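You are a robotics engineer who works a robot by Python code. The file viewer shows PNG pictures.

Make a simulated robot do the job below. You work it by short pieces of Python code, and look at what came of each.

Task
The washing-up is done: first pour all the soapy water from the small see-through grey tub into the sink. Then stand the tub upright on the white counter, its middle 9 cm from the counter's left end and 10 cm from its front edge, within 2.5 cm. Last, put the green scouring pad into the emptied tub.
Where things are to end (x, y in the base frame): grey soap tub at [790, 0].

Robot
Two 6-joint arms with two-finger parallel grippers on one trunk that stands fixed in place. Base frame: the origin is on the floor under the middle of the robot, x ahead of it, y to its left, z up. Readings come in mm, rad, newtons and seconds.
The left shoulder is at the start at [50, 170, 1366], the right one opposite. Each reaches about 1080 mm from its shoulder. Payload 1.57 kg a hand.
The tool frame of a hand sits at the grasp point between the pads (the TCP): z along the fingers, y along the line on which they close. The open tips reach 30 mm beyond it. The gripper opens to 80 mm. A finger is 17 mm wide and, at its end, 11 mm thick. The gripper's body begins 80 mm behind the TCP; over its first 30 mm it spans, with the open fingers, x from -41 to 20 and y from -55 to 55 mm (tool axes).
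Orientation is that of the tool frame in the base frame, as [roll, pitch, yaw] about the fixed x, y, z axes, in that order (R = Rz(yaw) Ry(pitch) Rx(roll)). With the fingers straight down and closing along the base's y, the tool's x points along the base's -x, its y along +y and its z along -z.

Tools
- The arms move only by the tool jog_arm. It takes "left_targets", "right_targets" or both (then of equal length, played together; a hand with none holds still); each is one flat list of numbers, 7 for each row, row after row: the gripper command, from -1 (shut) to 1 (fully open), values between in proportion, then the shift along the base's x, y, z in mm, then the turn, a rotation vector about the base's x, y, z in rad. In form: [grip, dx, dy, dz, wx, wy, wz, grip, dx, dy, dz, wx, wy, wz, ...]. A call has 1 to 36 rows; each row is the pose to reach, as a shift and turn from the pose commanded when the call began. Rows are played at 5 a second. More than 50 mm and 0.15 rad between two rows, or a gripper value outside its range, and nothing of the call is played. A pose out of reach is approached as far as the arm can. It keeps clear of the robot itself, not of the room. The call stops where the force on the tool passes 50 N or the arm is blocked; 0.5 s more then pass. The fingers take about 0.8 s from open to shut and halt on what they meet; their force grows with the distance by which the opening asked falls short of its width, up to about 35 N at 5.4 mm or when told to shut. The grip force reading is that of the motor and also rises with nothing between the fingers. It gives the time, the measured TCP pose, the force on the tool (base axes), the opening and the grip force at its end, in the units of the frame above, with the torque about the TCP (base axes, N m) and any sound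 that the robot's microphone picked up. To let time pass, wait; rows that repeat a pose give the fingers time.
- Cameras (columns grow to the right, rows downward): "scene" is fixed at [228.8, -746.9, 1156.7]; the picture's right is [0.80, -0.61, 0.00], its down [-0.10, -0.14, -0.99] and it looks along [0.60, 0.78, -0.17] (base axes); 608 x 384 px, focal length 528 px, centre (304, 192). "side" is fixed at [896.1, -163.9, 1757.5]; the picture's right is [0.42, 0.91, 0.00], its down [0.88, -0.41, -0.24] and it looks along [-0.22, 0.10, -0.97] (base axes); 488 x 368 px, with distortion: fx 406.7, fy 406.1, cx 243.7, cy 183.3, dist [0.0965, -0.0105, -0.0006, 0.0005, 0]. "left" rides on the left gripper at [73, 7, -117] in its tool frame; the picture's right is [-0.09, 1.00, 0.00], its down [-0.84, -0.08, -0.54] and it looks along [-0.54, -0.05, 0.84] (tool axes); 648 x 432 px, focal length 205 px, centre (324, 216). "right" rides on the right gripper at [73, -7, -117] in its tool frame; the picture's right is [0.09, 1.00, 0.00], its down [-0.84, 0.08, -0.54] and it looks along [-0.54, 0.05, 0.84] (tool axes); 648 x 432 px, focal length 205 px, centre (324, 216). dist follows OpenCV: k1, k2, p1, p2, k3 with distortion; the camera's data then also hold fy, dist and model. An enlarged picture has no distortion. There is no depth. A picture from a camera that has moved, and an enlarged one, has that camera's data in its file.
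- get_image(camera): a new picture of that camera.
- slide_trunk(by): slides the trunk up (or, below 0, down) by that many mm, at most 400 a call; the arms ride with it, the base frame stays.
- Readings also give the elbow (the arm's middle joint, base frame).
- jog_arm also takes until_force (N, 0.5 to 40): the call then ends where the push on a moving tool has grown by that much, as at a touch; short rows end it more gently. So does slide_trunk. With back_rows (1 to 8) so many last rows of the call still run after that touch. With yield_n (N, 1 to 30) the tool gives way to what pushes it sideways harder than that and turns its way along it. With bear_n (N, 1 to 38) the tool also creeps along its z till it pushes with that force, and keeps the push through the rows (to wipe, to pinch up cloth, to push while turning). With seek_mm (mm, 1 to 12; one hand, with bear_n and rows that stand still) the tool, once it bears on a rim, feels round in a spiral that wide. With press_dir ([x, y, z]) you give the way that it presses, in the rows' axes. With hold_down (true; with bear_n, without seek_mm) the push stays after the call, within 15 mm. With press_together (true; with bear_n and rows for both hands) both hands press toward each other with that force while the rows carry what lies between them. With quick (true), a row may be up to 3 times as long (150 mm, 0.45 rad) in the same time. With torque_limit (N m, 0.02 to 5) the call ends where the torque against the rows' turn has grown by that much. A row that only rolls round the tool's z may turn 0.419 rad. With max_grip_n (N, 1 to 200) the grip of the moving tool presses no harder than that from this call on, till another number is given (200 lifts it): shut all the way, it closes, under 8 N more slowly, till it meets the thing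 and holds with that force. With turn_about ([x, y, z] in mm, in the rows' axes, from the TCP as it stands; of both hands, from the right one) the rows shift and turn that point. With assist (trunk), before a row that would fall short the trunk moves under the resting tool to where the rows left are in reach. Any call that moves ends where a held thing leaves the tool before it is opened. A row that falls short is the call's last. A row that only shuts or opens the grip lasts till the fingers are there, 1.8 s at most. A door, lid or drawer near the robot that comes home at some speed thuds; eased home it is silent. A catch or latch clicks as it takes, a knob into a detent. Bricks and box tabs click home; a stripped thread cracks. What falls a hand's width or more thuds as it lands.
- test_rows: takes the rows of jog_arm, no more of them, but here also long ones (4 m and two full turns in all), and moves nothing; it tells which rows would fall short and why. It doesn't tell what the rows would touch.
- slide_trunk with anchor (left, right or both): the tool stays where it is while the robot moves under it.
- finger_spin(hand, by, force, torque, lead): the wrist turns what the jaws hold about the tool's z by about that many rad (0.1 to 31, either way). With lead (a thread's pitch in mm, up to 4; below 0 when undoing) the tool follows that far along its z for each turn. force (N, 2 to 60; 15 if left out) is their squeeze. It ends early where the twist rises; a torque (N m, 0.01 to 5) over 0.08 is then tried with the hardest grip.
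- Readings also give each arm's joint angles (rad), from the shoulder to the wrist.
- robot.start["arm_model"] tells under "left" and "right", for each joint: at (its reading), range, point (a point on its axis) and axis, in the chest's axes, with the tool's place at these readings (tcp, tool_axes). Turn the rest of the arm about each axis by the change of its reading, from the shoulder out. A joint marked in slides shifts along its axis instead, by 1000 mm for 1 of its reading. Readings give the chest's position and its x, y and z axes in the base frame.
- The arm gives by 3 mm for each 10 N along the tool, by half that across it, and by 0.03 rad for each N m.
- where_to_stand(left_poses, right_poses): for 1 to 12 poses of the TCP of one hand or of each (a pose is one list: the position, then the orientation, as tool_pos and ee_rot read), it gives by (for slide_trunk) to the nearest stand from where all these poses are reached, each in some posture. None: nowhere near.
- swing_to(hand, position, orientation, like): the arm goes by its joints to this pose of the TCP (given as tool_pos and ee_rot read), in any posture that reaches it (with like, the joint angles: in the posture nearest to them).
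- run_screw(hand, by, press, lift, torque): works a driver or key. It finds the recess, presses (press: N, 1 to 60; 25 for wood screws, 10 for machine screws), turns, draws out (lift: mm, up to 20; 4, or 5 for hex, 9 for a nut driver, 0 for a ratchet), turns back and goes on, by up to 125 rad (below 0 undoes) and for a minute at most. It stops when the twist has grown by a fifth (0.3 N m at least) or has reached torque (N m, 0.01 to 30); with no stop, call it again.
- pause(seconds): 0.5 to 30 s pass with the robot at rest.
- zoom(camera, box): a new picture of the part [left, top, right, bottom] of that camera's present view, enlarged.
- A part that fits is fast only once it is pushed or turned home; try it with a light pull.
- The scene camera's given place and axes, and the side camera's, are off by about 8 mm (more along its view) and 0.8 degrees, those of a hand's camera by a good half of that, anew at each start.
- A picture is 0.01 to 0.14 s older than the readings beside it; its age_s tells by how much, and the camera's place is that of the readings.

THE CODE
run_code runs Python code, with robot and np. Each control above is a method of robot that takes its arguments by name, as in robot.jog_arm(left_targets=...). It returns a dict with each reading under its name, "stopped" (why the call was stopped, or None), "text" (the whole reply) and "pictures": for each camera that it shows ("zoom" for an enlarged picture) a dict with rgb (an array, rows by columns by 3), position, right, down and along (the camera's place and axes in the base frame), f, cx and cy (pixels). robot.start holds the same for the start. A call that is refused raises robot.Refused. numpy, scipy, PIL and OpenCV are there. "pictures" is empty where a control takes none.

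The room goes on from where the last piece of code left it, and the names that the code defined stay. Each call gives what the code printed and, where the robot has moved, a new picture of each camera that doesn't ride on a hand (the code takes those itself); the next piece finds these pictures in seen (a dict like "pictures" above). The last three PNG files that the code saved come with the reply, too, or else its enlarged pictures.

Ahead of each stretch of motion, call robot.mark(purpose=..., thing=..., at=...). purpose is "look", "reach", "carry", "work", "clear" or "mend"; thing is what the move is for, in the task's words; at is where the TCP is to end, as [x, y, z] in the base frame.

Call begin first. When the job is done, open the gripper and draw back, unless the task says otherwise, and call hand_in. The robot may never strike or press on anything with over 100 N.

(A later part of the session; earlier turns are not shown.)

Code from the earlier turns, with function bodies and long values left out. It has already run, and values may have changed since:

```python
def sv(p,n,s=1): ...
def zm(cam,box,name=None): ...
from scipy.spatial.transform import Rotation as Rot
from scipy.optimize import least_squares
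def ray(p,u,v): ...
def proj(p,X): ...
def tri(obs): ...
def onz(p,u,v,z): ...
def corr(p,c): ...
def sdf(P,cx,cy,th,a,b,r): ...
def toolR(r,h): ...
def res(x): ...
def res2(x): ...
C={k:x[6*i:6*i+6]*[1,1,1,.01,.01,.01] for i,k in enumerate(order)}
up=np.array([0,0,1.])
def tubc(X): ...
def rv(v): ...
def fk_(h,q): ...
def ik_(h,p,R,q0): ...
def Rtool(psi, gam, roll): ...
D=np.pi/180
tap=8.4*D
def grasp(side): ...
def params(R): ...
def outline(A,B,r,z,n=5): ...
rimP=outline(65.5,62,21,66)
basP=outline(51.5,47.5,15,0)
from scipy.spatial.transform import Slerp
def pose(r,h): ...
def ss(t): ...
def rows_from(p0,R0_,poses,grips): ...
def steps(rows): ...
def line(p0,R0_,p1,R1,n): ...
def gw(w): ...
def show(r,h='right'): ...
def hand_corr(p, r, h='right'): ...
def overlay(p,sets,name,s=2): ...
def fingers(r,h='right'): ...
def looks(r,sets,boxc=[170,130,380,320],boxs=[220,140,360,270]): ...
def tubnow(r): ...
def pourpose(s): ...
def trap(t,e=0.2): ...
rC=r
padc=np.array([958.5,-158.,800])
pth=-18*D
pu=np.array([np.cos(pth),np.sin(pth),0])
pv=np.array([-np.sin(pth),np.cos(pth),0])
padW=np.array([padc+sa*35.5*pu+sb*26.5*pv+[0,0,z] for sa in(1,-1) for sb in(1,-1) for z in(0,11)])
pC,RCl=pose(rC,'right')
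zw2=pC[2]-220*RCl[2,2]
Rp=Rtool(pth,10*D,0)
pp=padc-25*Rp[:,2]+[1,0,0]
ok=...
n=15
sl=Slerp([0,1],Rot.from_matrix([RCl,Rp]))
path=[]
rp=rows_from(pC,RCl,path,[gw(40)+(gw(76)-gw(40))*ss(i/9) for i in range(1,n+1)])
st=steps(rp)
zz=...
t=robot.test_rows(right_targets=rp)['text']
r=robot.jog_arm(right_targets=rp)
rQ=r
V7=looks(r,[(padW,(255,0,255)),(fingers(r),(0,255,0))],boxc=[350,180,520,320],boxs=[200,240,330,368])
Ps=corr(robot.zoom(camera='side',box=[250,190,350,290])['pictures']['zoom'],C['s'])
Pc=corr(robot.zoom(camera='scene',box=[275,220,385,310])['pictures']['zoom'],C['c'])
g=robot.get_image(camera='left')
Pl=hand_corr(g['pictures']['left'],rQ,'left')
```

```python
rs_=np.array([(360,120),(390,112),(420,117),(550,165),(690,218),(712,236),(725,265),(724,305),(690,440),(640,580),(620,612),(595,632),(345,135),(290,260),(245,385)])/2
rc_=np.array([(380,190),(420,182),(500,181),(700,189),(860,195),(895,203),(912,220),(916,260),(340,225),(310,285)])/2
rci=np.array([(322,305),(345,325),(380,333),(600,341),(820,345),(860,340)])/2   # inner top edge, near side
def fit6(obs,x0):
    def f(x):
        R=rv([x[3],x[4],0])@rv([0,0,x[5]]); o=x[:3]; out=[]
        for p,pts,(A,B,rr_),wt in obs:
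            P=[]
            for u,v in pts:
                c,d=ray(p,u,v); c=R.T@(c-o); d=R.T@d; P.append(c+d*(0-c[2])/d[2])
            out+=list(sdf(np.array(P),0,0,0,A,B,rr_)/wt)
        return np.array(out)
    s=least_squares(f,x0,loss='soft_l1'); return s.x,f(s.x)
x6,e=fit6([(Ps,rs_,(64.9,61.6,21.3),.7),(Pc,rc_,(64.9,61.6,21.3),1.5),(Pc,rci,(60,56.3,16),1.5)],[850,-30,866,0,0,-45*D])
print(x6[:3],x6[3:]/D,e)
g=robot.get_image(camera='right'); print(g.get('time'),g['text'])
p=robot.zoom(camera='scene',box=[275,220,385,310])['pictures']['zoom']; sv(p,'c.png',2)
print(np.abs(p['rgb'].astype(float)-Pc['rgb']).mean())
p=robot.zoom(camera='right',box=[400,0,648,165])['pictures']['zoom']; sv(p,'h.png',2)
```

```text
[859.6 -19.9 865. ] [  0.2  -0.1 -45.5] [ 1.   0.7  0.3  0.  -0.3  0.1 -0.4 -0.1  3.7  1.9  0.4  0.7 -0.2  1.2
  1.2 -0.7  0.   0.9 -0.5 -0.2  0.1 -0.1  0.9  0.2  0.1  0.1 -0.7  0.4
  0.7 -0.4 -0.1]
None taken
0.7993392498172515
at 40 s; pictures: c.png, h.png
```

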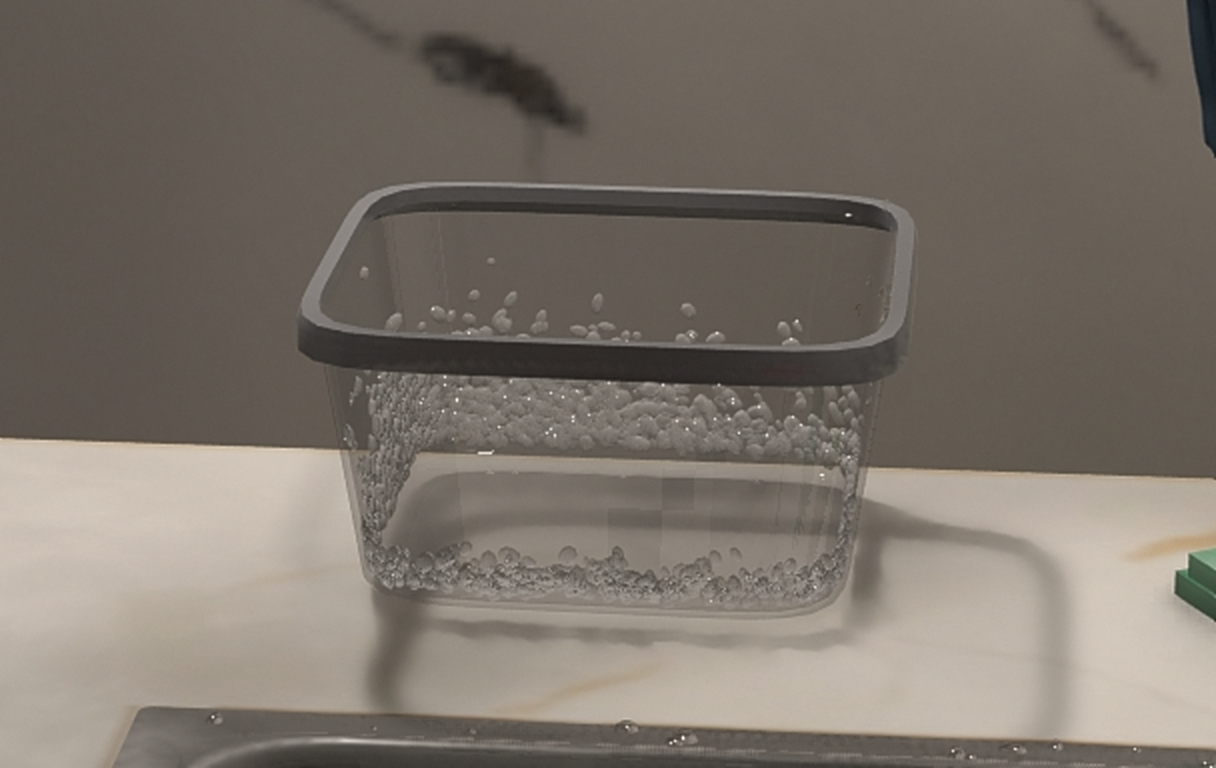

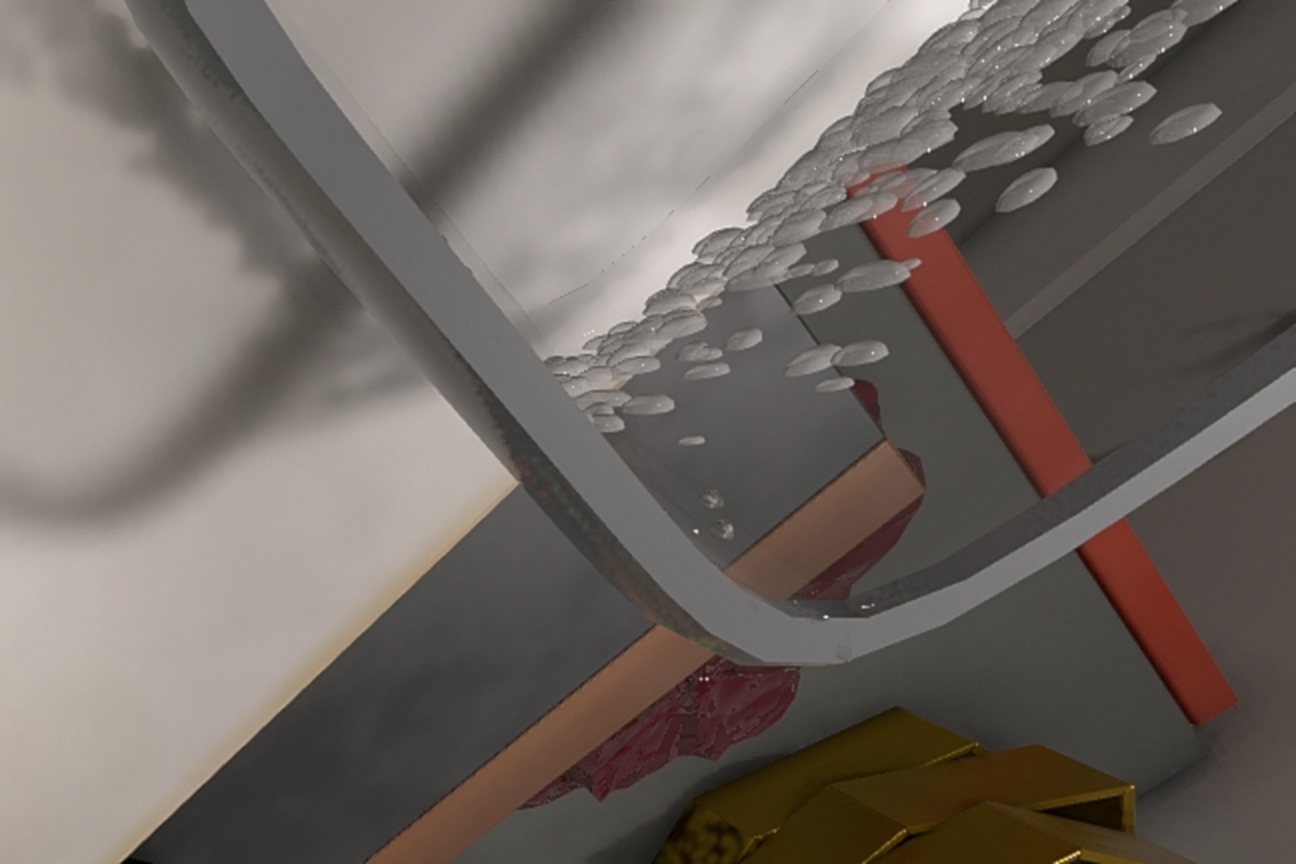

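```python
tc2=x6[:2].copy(); th2=x6[5]
a2=np.array([np.cos(th2),np.sin(th2),0]); b2=np.array([-np.sin(th2),np.cos(th2),0])
wup=up*np.cos(tap)+a2*np.sin(tap); z_=np.sin(10*D)*b2-np.cos(10*D)*wup; y_=-(a2*np.cos(tap)-up*np.sin(tap))
Rm=np.stack([np.cross(y_,z_),y_,z_],1)
pm=np.r_[tc2,859]+62.0*a2-11*z_   # lip 11 mm beyond the TCP
print(pm,params(Rm)/D,ik_('right',pm,Rm,np.array(rQ['right_joint angles'])))
pQ,RQ=pose(rQ,'right'); n=12
rm=rows_from(pQ,RQ,line(pQ,RQ,pm,Rm,n),[gw(76)+(gw(44)-gw(76))*ss(i/n) for i in range(1,n+1)]); st=steps(rm)
t=robot.test_rows(right_targets=rm)['text']; print(st,t)
assert 'every row' in t and st[2]<.15
robot.mark(purpose='mend',thing='grey soap tub',at=[float(v) for v in pm])
r=robot.slide_trunk(by=50); show(r)
r=robot.jog_arm(right_targets=rm); show(r); rM=r
Rt2=np.stack([a2,b2,up],1); tub2=np.vstack([rimP,basP])@Rt2.T+np.r_[tc2,799.5]
V8=looks(r,[(tub2,(255,0,0)),(fingers(r),(0,255,0))],boxc=[260,170,450,320],boxs=[230,170,360,300])
```

```text
[902.8 -66.6 869.7] [84.1 13.  40.4] [-0.1  0.   0.2  0.2  0.2 -1.5 -0.7]
(12, np.float64(12.8), np.float64(0.136)) every row is in reach
None | {'time': 40.9, 'right_tool_pos': [956.2, -155.4, 934.4], 'right_ee_rot': [3.137, 0.181, 2.826], 'right_wrist_force': [0.2, -0.1, 0.3], 'right_moment': [0.0, -0.02, -0.04], 'right_gripper_width': 76.3, 'right_finger_force': 0.0, 'right_joint angles': [-0.031, 0.0, 0.229, 0.237, -0.059, -1.398, 0.353], 'right_elbow': [818.8, -144.6, 1155.6], 'chest position': [1.9, -0.0, 1151.9]}
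None | {'time': 44.4, 'right_tool_pos': [904.4, -65.8, 937.4], 'right_ee_rot': [2.989, 0.172, -2.384], 'right_wrist_force': [0.9, -1.0, 0.0], 'right_moment': [-0.03, -0.01, 0.01], 'right_gripper_width': 44.5, 'right_finger_force': 0.4, 'right_joint angles': [-0.063, 0.0, 0.222, 0.229, 0.225, -1.536, -0.709], 'right_elbow': [798.4, -123.3, 1155.5], "right joints allow a turn about the tool's z of": [3.665, -2.269], 'chest position': [2.5, 1.2, 1152.5]}
at 44 s; pictures: scene, side, h.png, c.png, s.png
```

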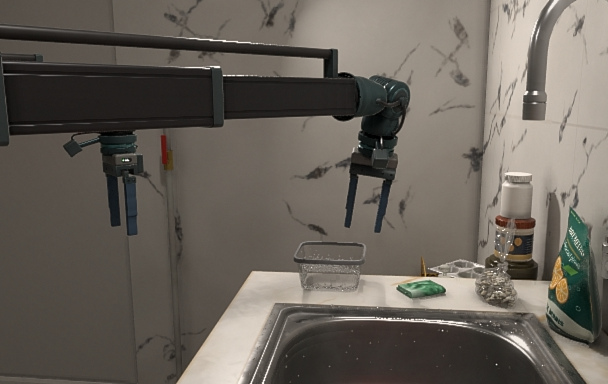

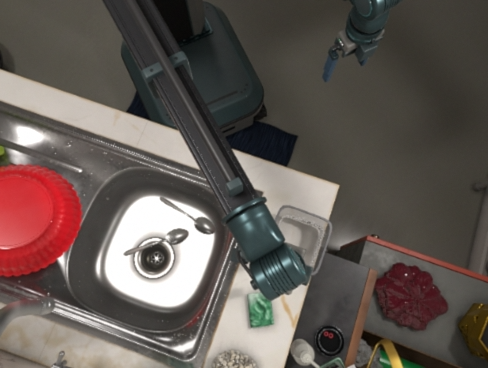

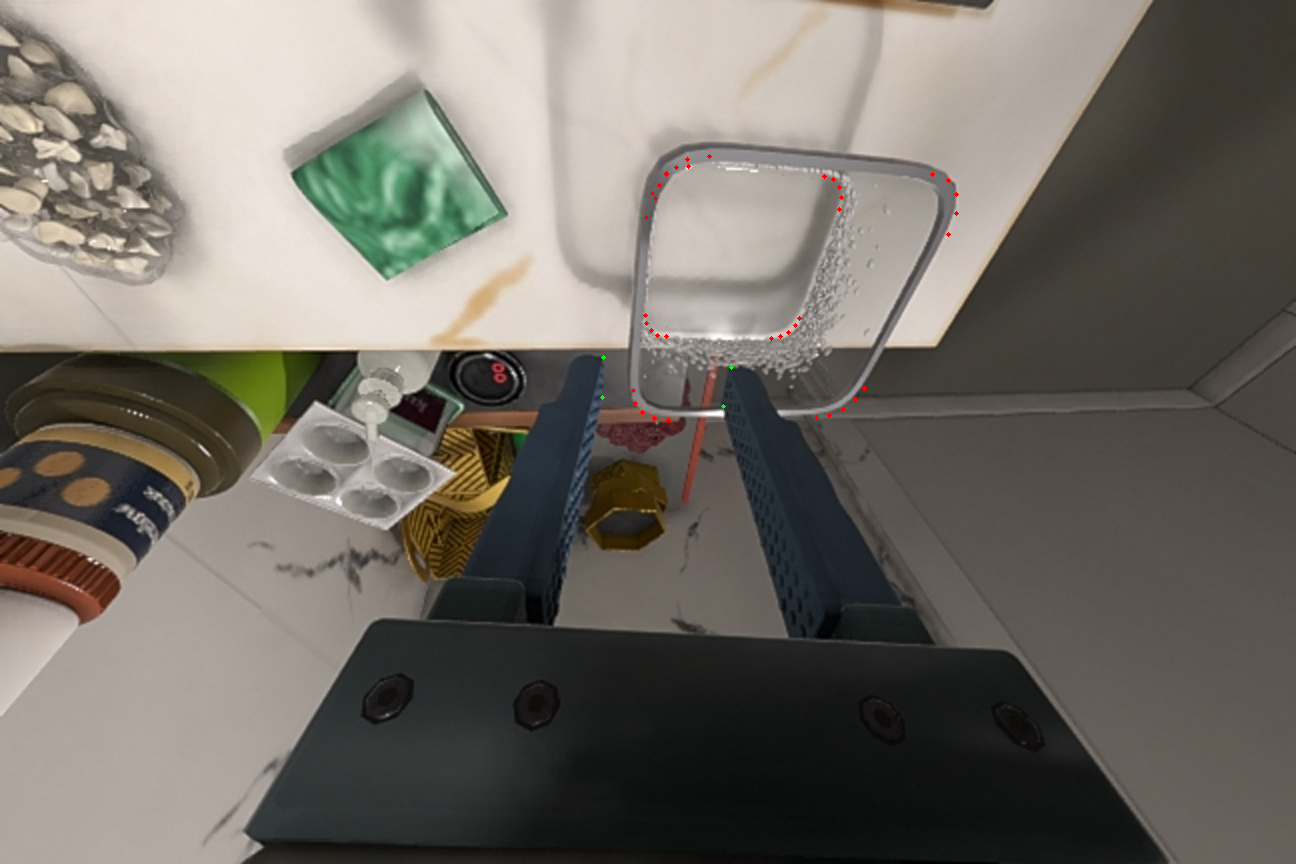

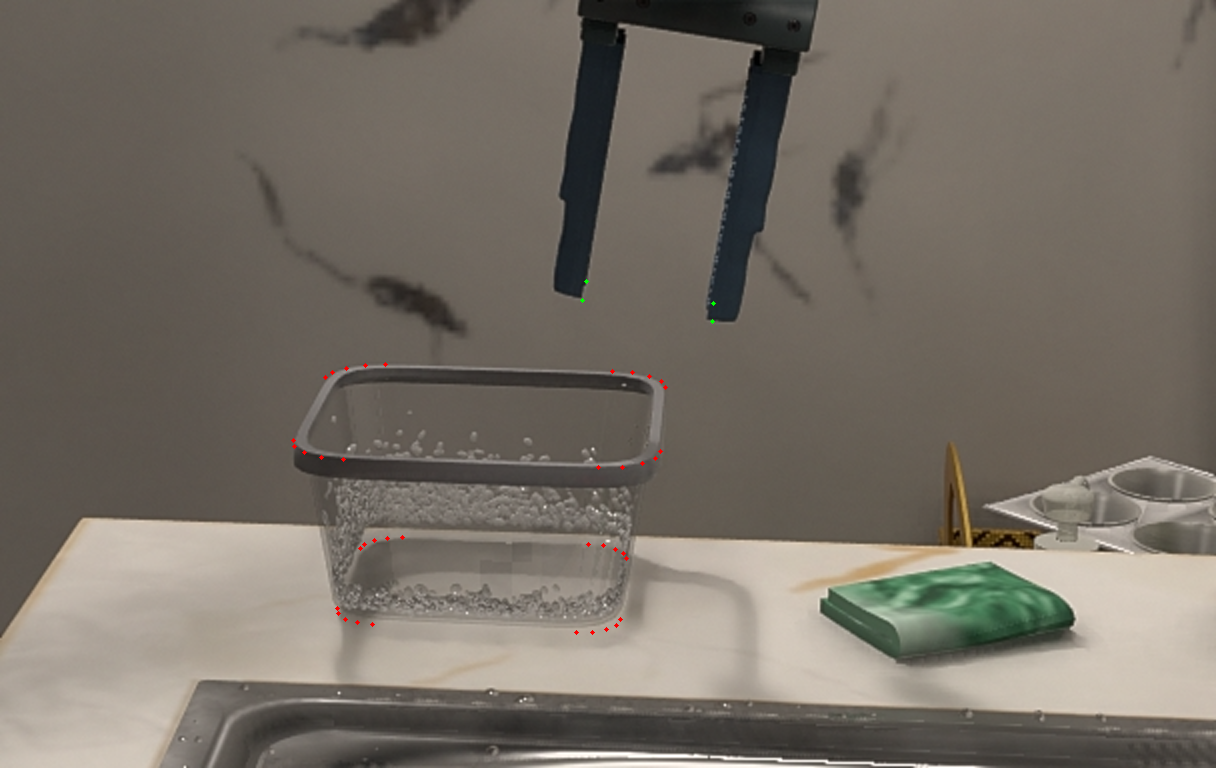

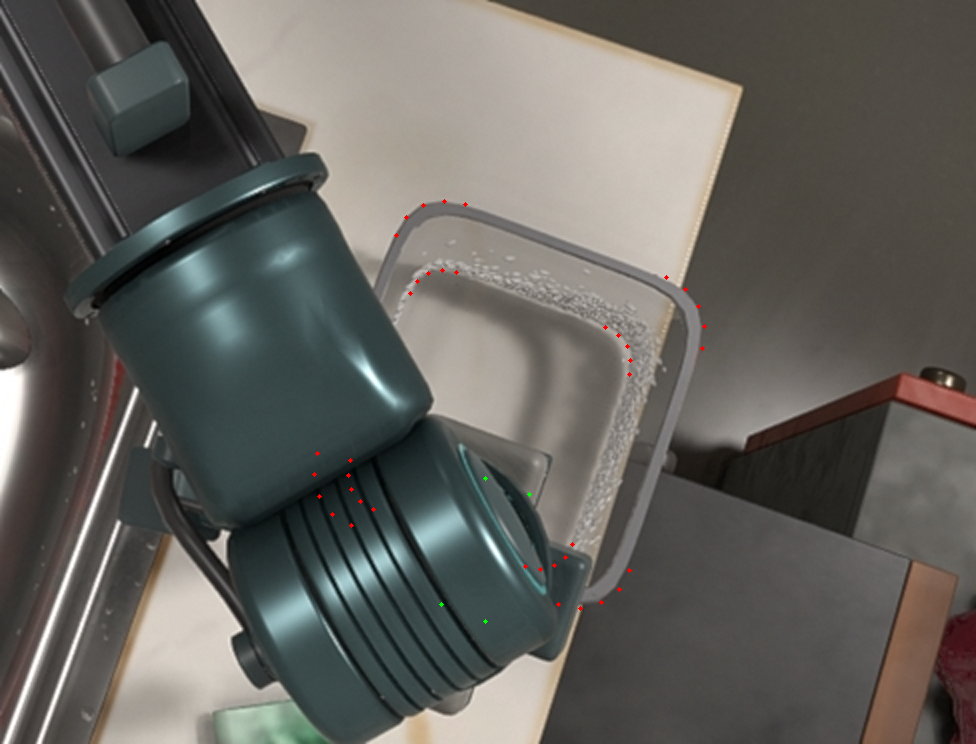

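```python
r=robot.slide_trunk(by=-68); show(r)
if r['stopped'] is None and np.linalg.norm(r['right_wrist_force'])<5:
    r=robot.jog_arm(right_targets=[gw(18),0,0,0,0,0,0, -1,0,0,0,0,0,0]); show(r)
rN=r
V9=looks(r,[(tub2,(255,0,0))],boxc=[260,170,450,320],boxs=[230,170,360,300])
```

```text
None | {'time': 45.7, 'right_tool_pos': [904.3, -66.7, 868.3], 'right_ee_rot': [2.996, 0.17, -2.383], 'right_wrist_force': [0.3, 0.3, 0.2], 'right_moment': [-0.01, -0.02, -0.03], 'right_gripper_width': 44.5, 'right_finger_force': 0.0, 'right_joint angles': [-0.065, 0.0, 0.22, 0.229, 0.22, -1.532, -0.709], 'right_elbow': [798.3, -122.9, 1085.0], 'chest position': [2.4, 0.6, 1084.3]}
None | {'time': 46.9, 'right_tool_pos': [903.4, -65.1, 868.9], 'right_ee_rot': [2.989, 0.167, -2.389], 'right_wrist_force': [0.5, 0.4, 1.6], 'right_mean force': [-0.05, 0.2, 0.64], 'right_moment': [0.21, 0.17, -0.08], 'right_gripper_width': 2.6, 'right_finger_force': 34.8, 'right_joint angles': [-0.065, 0.0, 0.222, 0.229, 0.225, -1.539, -0.707], 'right_elbow': [797.4, -118.9, 1085.2], "right joints allow a turn about the tool's z of": [3.665, -2.269], 'chest position': [2.4, 0.7, 1084.3]}
at 47 s; pictures: scene, side, h.png, c.png, s.png
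```

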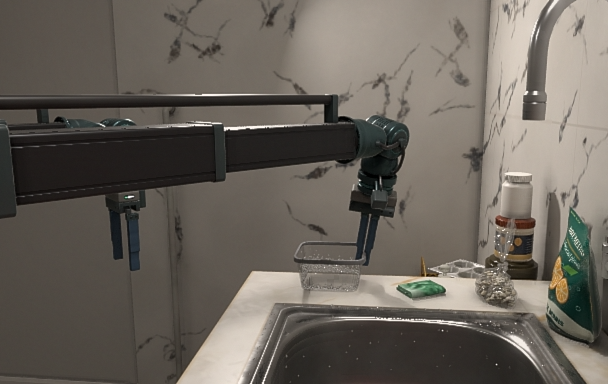

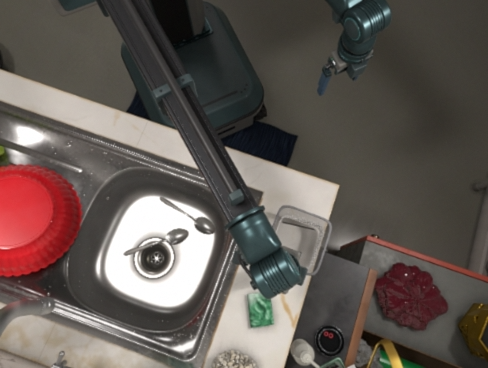

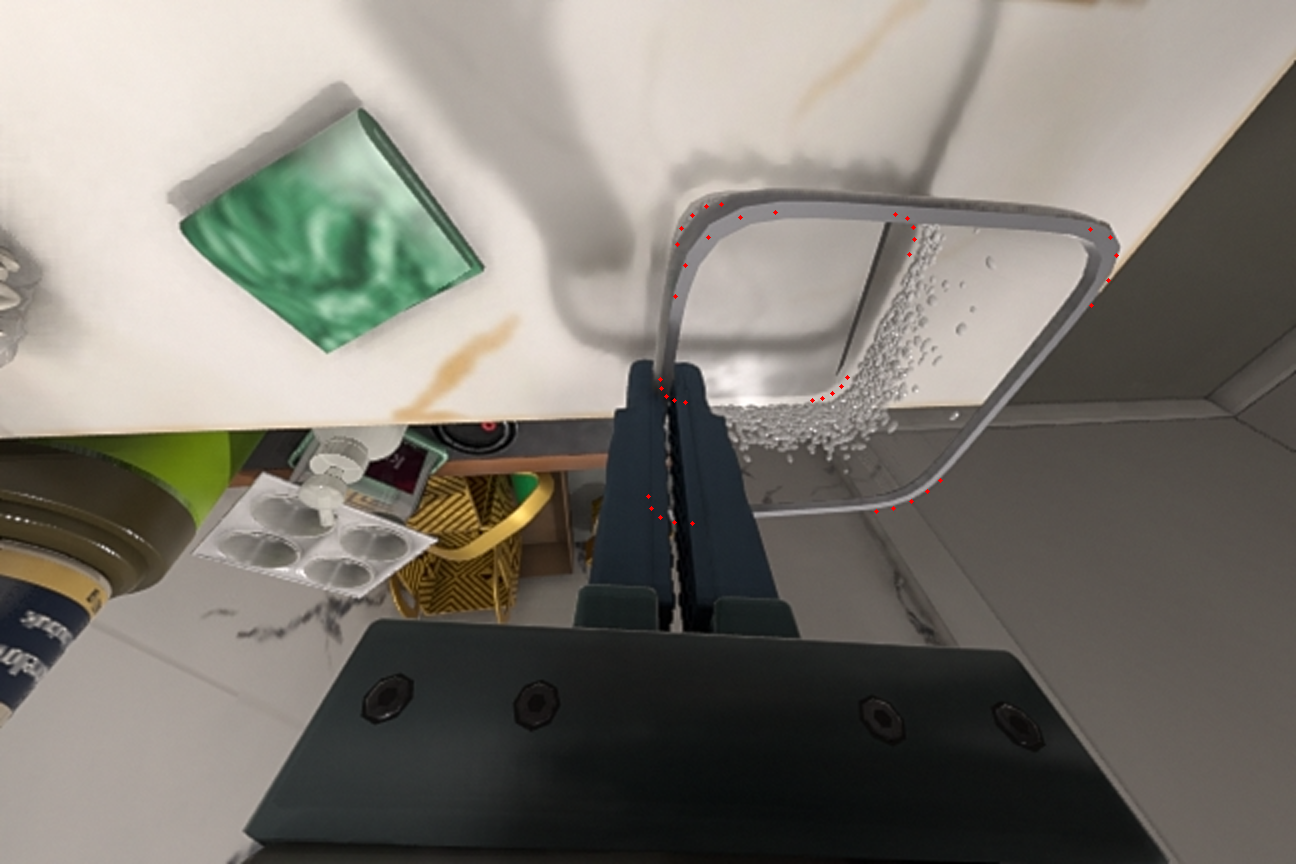

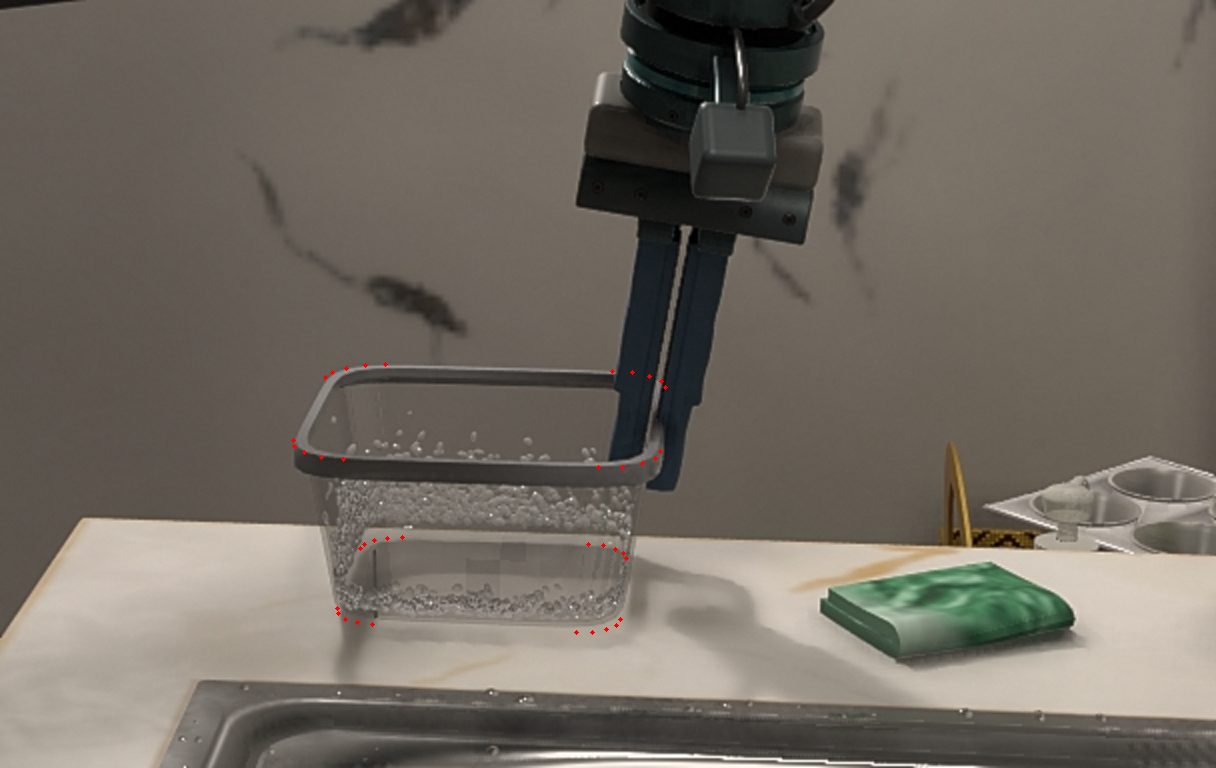

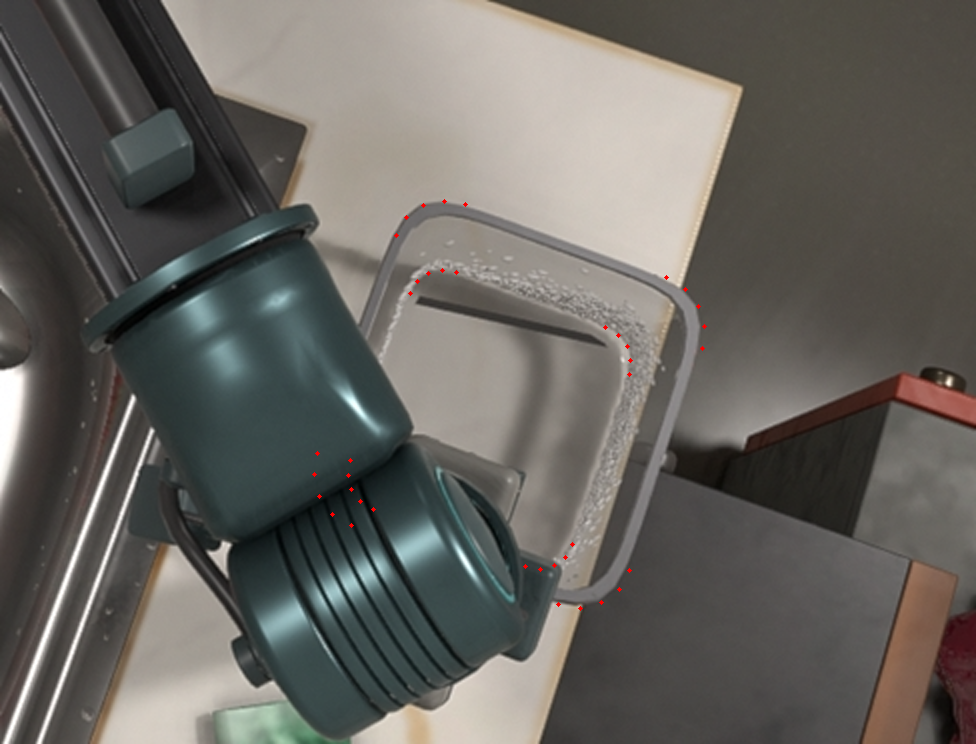

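```python
dxy=np.array([789.5,1.5])-tc2
robot.mark(purpose='mend',thing='grey soap tub',at=[903.4+float(dxy[0]),-65.5+float(dxy[1]),869.0])
r=robot.slide_trunk(by=18); show(r)
assert r['right_gripper_width']>1
n=6; r=robot.jog_arm(right_targets=[v for i in range(1,n+1) for v in(-1,float(dxy[0]*ss(i/n)),float(dxy[1]*ss(i/n)),0,0,0,0)]); show(r)
r=robot.slide_trunk(by=-18,until_force=4); show(r); rO=r
tub3=tub2+np.r_[dxy,0]
V10=looks(r,[(tub3,(255,0,0))],boxc=[230,170,420,320],boxs=[230,150,360,280])
```

```text
None | {'time': 48.3, 'right_tool_pos': [904.1, -66.5, 884.8], 'right_ee_rot': [2.994, 0.168, -2.384], 'right_wrist_force': [-0.5, -0.4, -0.5], 'right_moment': [-0.01, 0.0, 0.0], 'right_gripper_width': 2.4, 'right_finger_force': 35.3, 'right_joint angles': [-0.066, 0.0, 0.22, 0.229, 0.22, -1.534, -0.709], 'right_elbow': [796.6, -122.9, 1103.4], 'chest position': [1.7, 1.3, 1102.9]}
None | {'time': 50.3, 'right_tool_pos': [833.4, -45.6, 886.7], 'right_ee_rot': [2.994, 0.168, -2.384], 'right_wrist_force': [-1.0, -0.3, -0.4], 'right_moment': [-0.03, -0.03, -0.02], 'right_gripper_width': 2.4, 'right_finger_force': 35.0, 'right_joint angles': [-0.098, 0.0, 0.187, 0.194, 0.218, -1.527, -0.677], 'right_elbow': [729.7, -105.2, 1101.9], "right joints allow a turn about the tool's z of": [3.665, -2.269], 'chest position': [2.0, 0.4, 1102.1]}
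None | {'time': 52.2, 'right_tool_pos': [833.0, -47.1, 870.0], 'right_ee_rot': [2.987, 0.166, -2.387], 'right_wrist_force': [-1.0, -0.3, 2.3], 'right_moment': [0.16, 0.25, 0.07], 'right_gripper_width': 2.4, 'right_finger_force': 35.4, 'right_joint angles': [-0.096, 0.0, 0.187, 0.195, 0.223, -1.536, -0.677], 'right_elbow': [726.0, -104.5, 1085.0], 'chest position': [2.2, -0.4, 1085.5]}
at 52 s; pictures: scene, side, h.png, c.png, s.png
```

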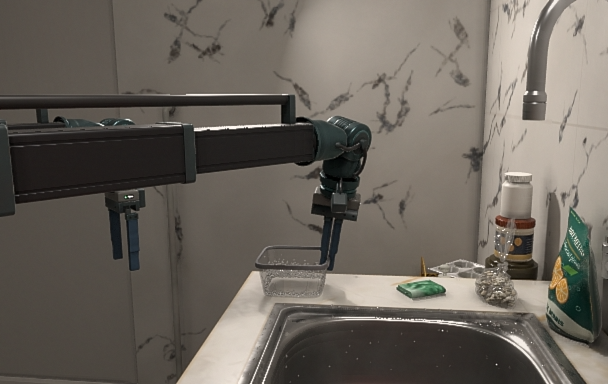

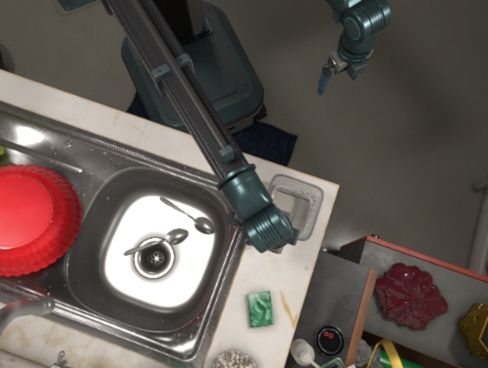

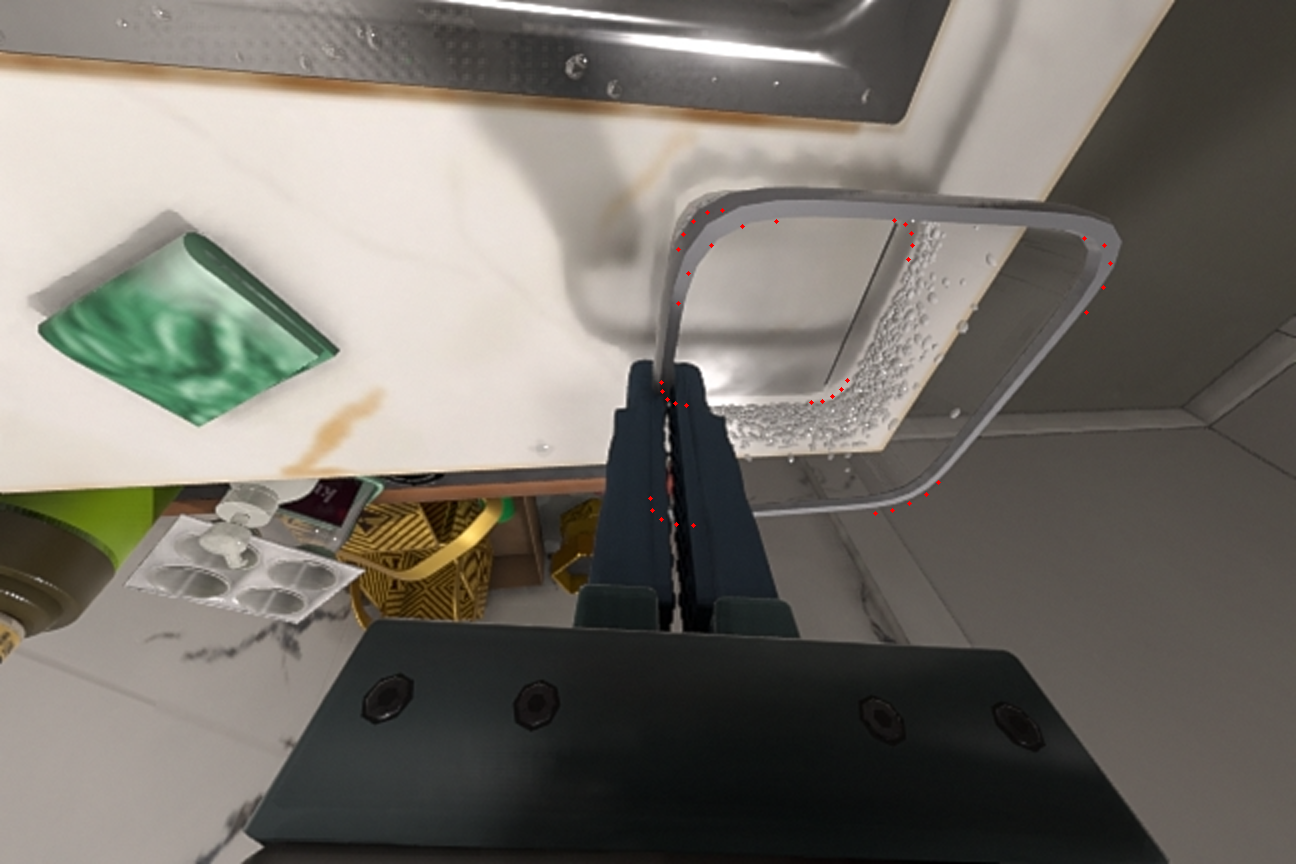

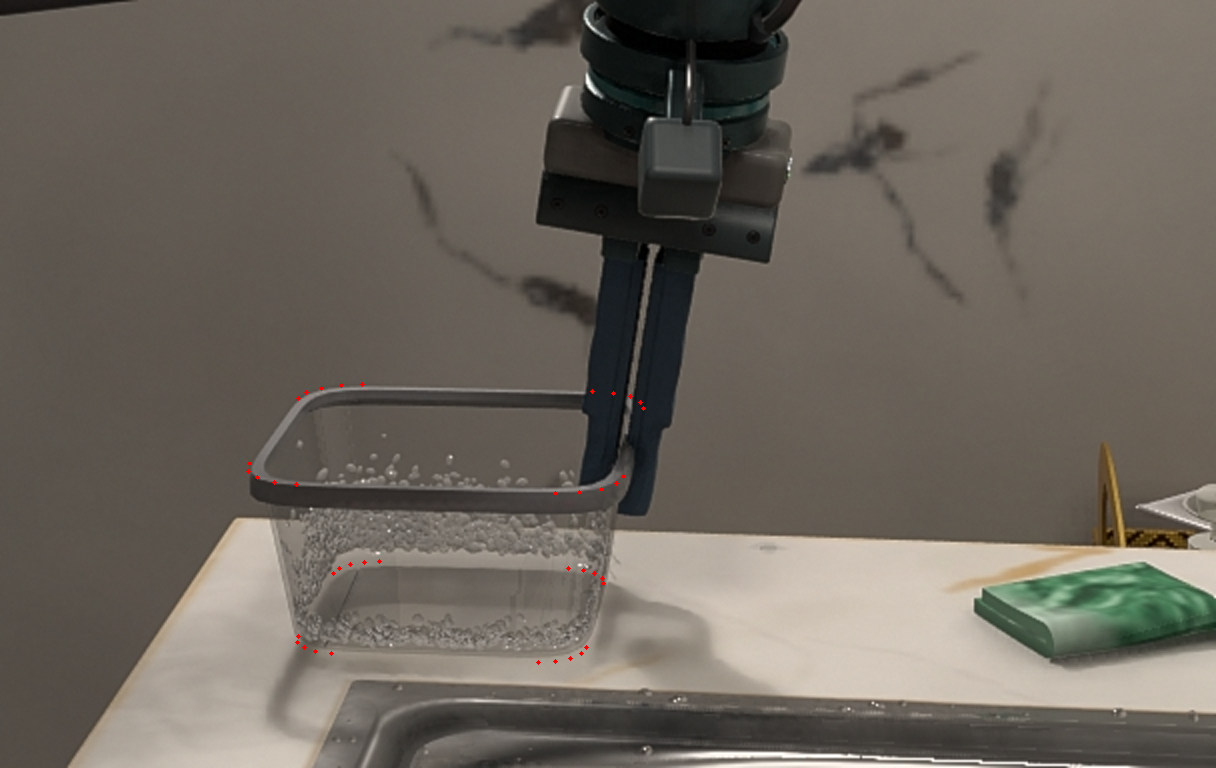

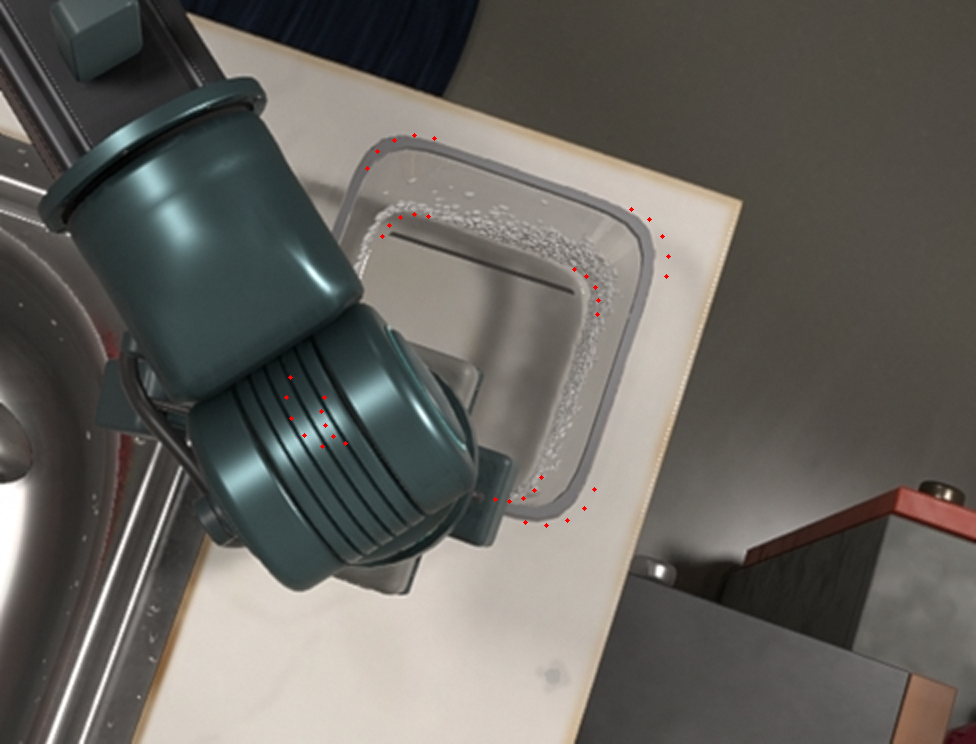

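```python
robot.mark(purpose='clear',thing='grey soap tub',at=[833.0,-47.0,935.0])
r=robot.jog_arm(right_targets=[gw(40),0,0,0,0,0,0]); show(r)
assert r['right_gripper_width']>30
r=robot.slide_trunk(by=65); show(r)
p0_,R0_=pose(r,'right')
# pad from the near hand-camera picture
Hq=V7[0]; cs=np.array([onz(Hq,u/2,v/2,z) for u,v,z in[(598,232,805),(598,378,805),(701,382,806),(727,235,803)]]); print(cs,cs.mean(0))
padc=np.r_[(cs.mean(0)[:2]+[958.5,-158])/2,800]
Rp=Rtool(pth,10*D,0); pp=padc-25*Rp[:,2]
n=12; rp=rows_from(p0_,R0_,line(p0_,R0_,pp,Rp,n),[gw(40)+(gw(76)-gw(40))*ss(i/n) for i in range(1,n+1)]); st=steps(rp)
t=robot.test_rows(right_targets=rp)['text']; print(st,t,pp)
assert 'every row' in t and st[2]<.15 and p0_[2]>928
robot.mark(purpose='reach',thing='green scouring pad',at=[float(pp[0]),float(pp[1]),833.0])
r=robot.jog_arm(right_targets=rp); show(r); rQ=r
padW=np.array([padc+sa*35.5*pu+sb*26.5*pv+[0,0,z] for sa in(1,-1) for sb in(1,-1) for z in(0,11)])
V11=looks(r,[(padW,(255,0,255)),(tub3,(255,0,0)),(fingers(r),(0,255,0))],boxc=[240,170,520,320],boxs=[230,150,360,280])
```

```text
None | {'time': 53.1, 'right_tool_pos': [833.2, -46.9, 869.6], 'right_ee_rot': [2.993, 0.167, -2.385], 'right_wrist_force': [-0.1, -0.2, 0.0], 'right_mean force': [-0.54, -0.42, 1.0], 'right_moment': [0.0, 0.0, 0.05], 'right_gripper_width': 40.3, 'right_finger_force': 0.0, 'right_joint angles': [-0.098, 0.0, 0.187, 0.194, 0.218, -1.531, -0.677], 'right_elbow': [730.0, -103.6, 1086.3], "right joints allow a turn about the tool's z of": [3.665, -2.269], 'chest position': [2.4, -0.3, 1085.4]}
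None | {'time': 54.5, 'right_tool_pos': [832.3, -45.6, 932.4], 'right_ee_rot': [2.995, 0.165, -2.385], 'right_wrist_force': [-0.4, -1.0, 0.2], 'right_moment': [0.0, 0.02, -0.02], 'right_gripper_width': 40.3, 'right_finger_force': 0.0, 'right_joint angles': [-0.098, 0.0, 0.187, 0.194, 0.218, -1.531, -0.677], 'right_elbow': [727.3, -104.6, 1148.1], 'chest position': [1.8, -0.8, 1149.0]}
[[ 916.8 -173.2  805. ]
 [ 985.8 -196.1  805. ]
 [ 999.8 -143.7  806. ]
 [ 930.6 -122.4  803. ]] [ 958.2 -158.8  804.8]
(12, np.float64(20.5), np.float64(0.137)) every row is in reach [ 954.2 -157.1  824.6]
None | {'time': 57.3, 'right_tool_pos': [955.0, -157.0, 931.7], 'right_ee_rot': [-3.138, 0.179, 2.822], 'right_wrist_force': [-0.2, -0.5, -0.1], 'right_moment': [0.02, -0.03, 0.01], 'right_gripper_width': 76.5, 'right_finger_force': 0.1, 'right_joint angles': [-0.028, 0.0, 0.229, 0.237, -0.063, -1.401, 0.353], 'right_elbow': [817.4, -147.7, 1150.9], "right joints allow a turn about the tool's z of": [2.618, -3.316], 'chest position': [1.9, -0.9, 1149.1]}
at 57 s; pictures: scene, side, h.png, c.png, s.png
```

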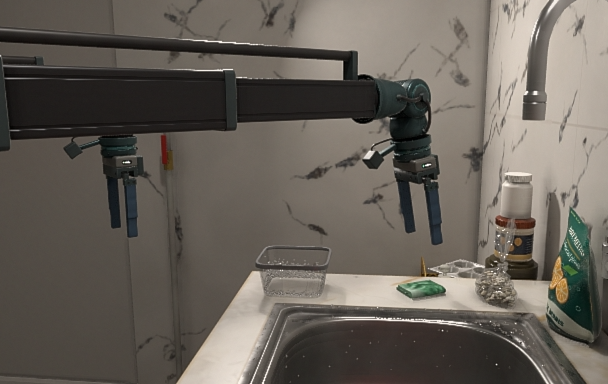

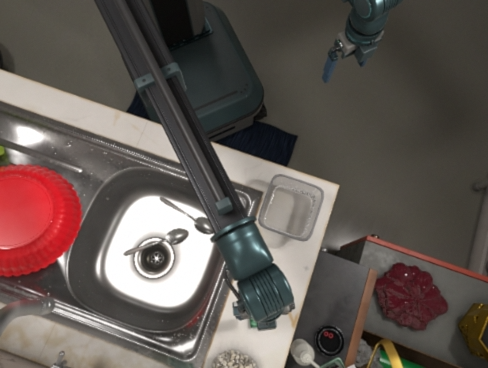

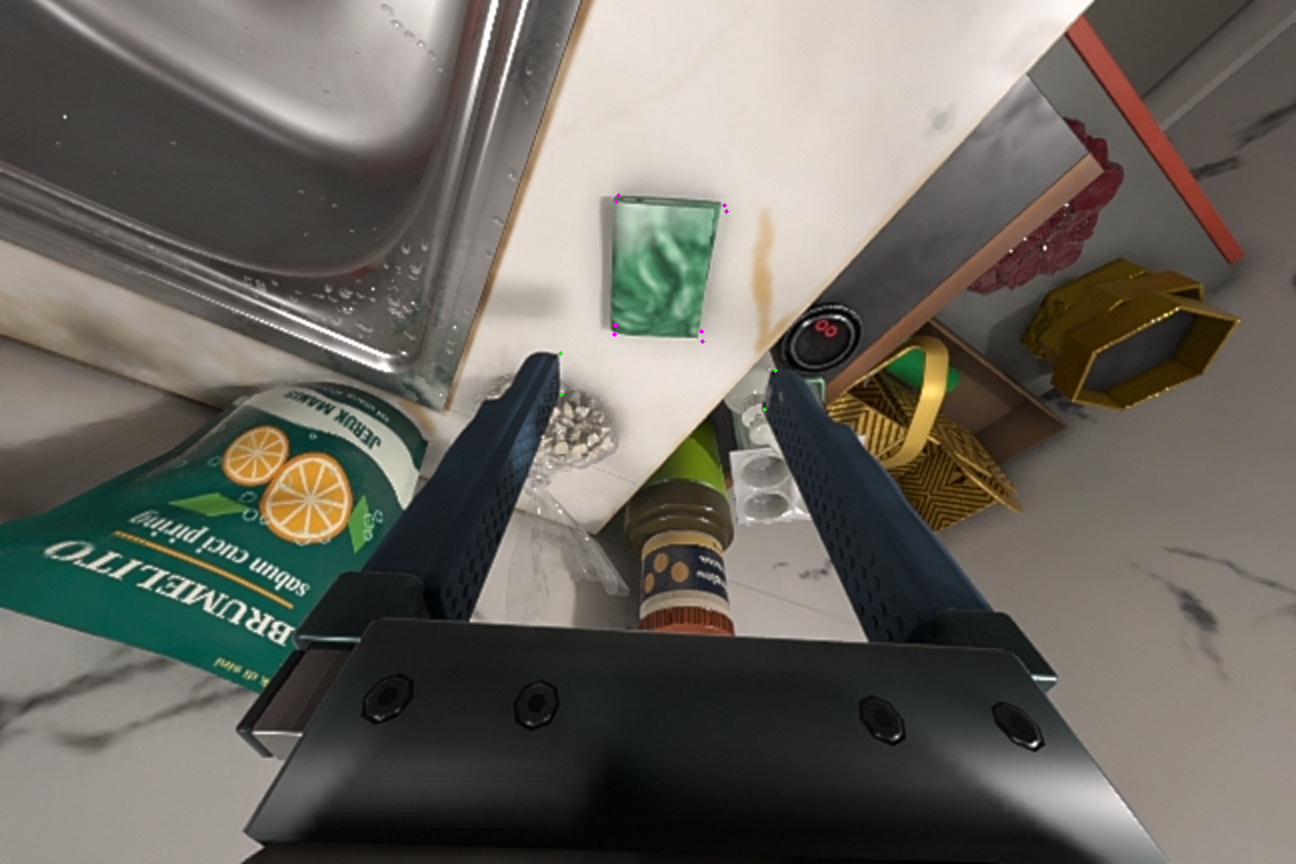

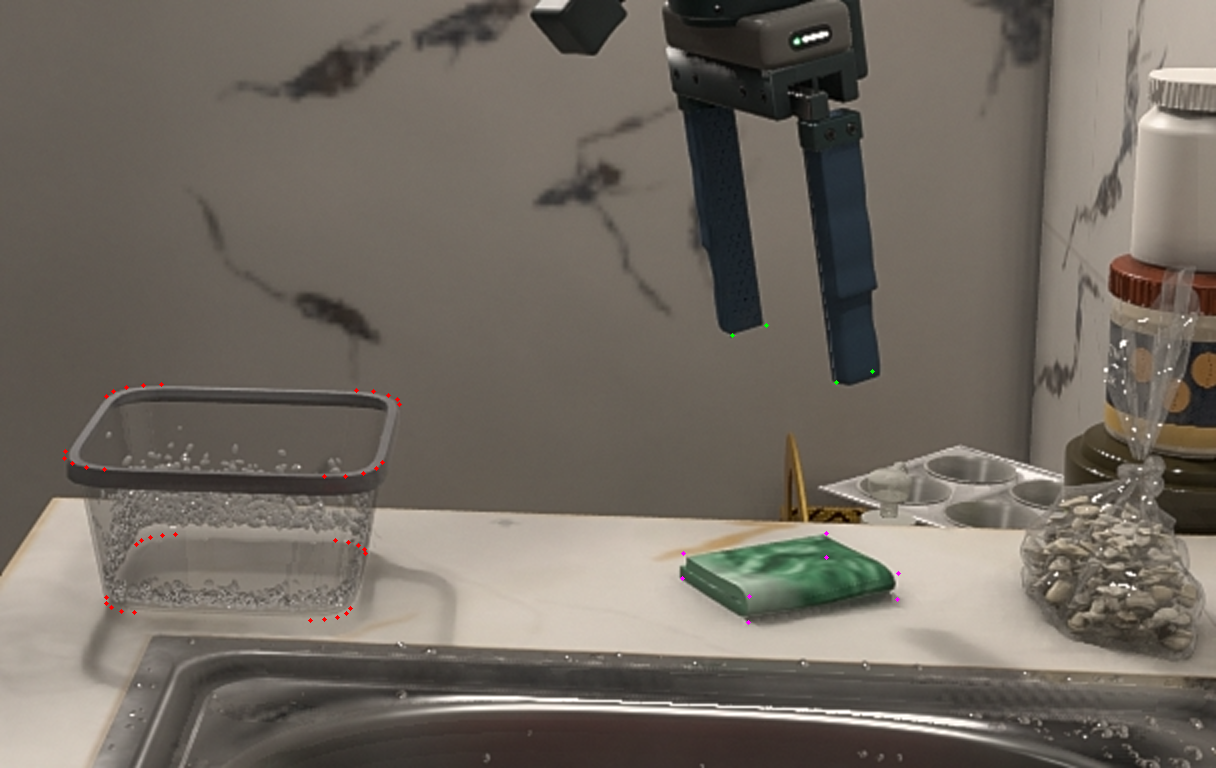

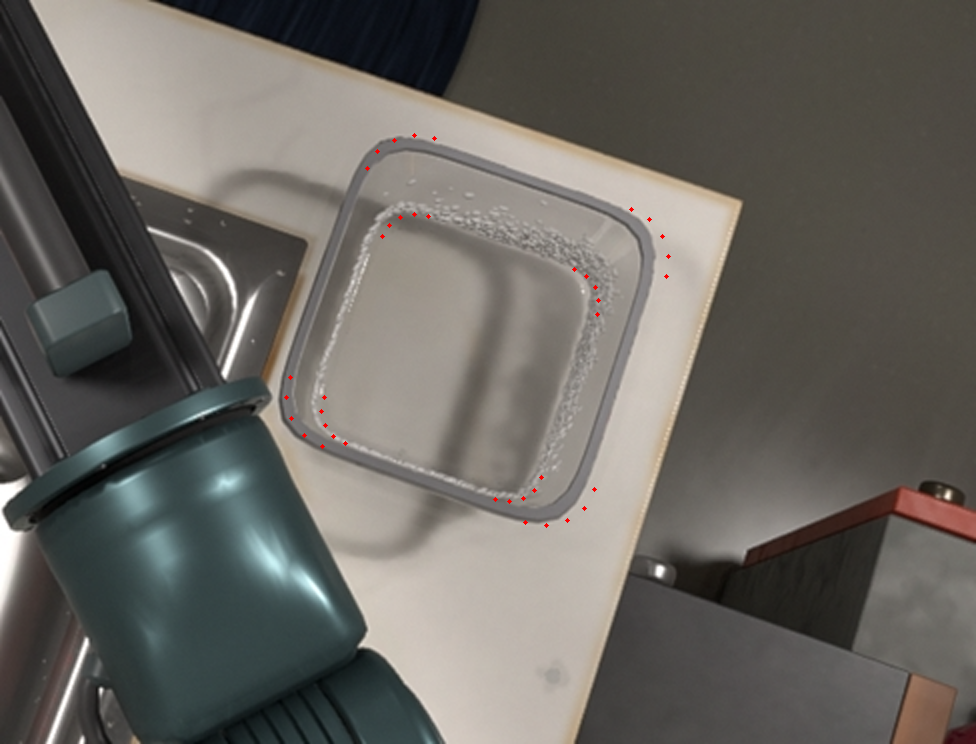

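```python
r=robot.slide_trunk(by=-97.5); show(r)
if r['stopped'] is None and r['right_wrist_force'][2]<6:
    r=robot.jog_arm(right_targets=[-1,0,0,0,0,0,0],max_grip_n=12); show(r)
rH=r
V12=looks(r,[(padW,(255,0,255)),(fingers(r),(0,255,0))],boxc=[375,240,475,315],boxs=[230,150,360,280])
```

```text
None | {'time': 58.9, 'right_tool_pos': [955.0, -157.7, 833.3], 'right_ee_rot': [-3.139, 0.18, 2.826], 'right_wrist_force': [-0.3, 0.5, 0.5], 'right_moment': [0.03, 0.02, 0.02], 'right_gripper_width': 76.5, 'right_finger_force': 0.1, 'right_joint angles': [-0.028, 0.0, 0.23, 0.236, -0.063, -1.401, 0.351], 'right_elbow': [816.8, -145.1, 1053.0], 'chest position': [1.8, -0.7, 1052.3]}
None | {'time': 64.7, 'right_tool_pos': [955.2, -157.6, 833.2], 'right_ee_rot': [-3.137, 0.18, 2.827], 'right_wrist_force': [-0.9, 0.2, 0.7], 'right_mean force': [-0.06, -0.02, -0.01], 'right_moment': [0.02, -0.03, 0.02], 'right_gripper_width': 10.3, 'right_finger_force': 10.8, 'right_joint angles': [-0.03, 0.0, 0.23, 0.236, -0.065, -1.401, 0.351], 'right_elbow': [816.8, -145.1, 1053.0], "right joints allow a turn about the tool's z of": [2.618, -3.316], 'chest position': [1.9, -0.6, 1052.2]}
at 65 s; pictures: scene, side, h.png, c.png, s.png
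```

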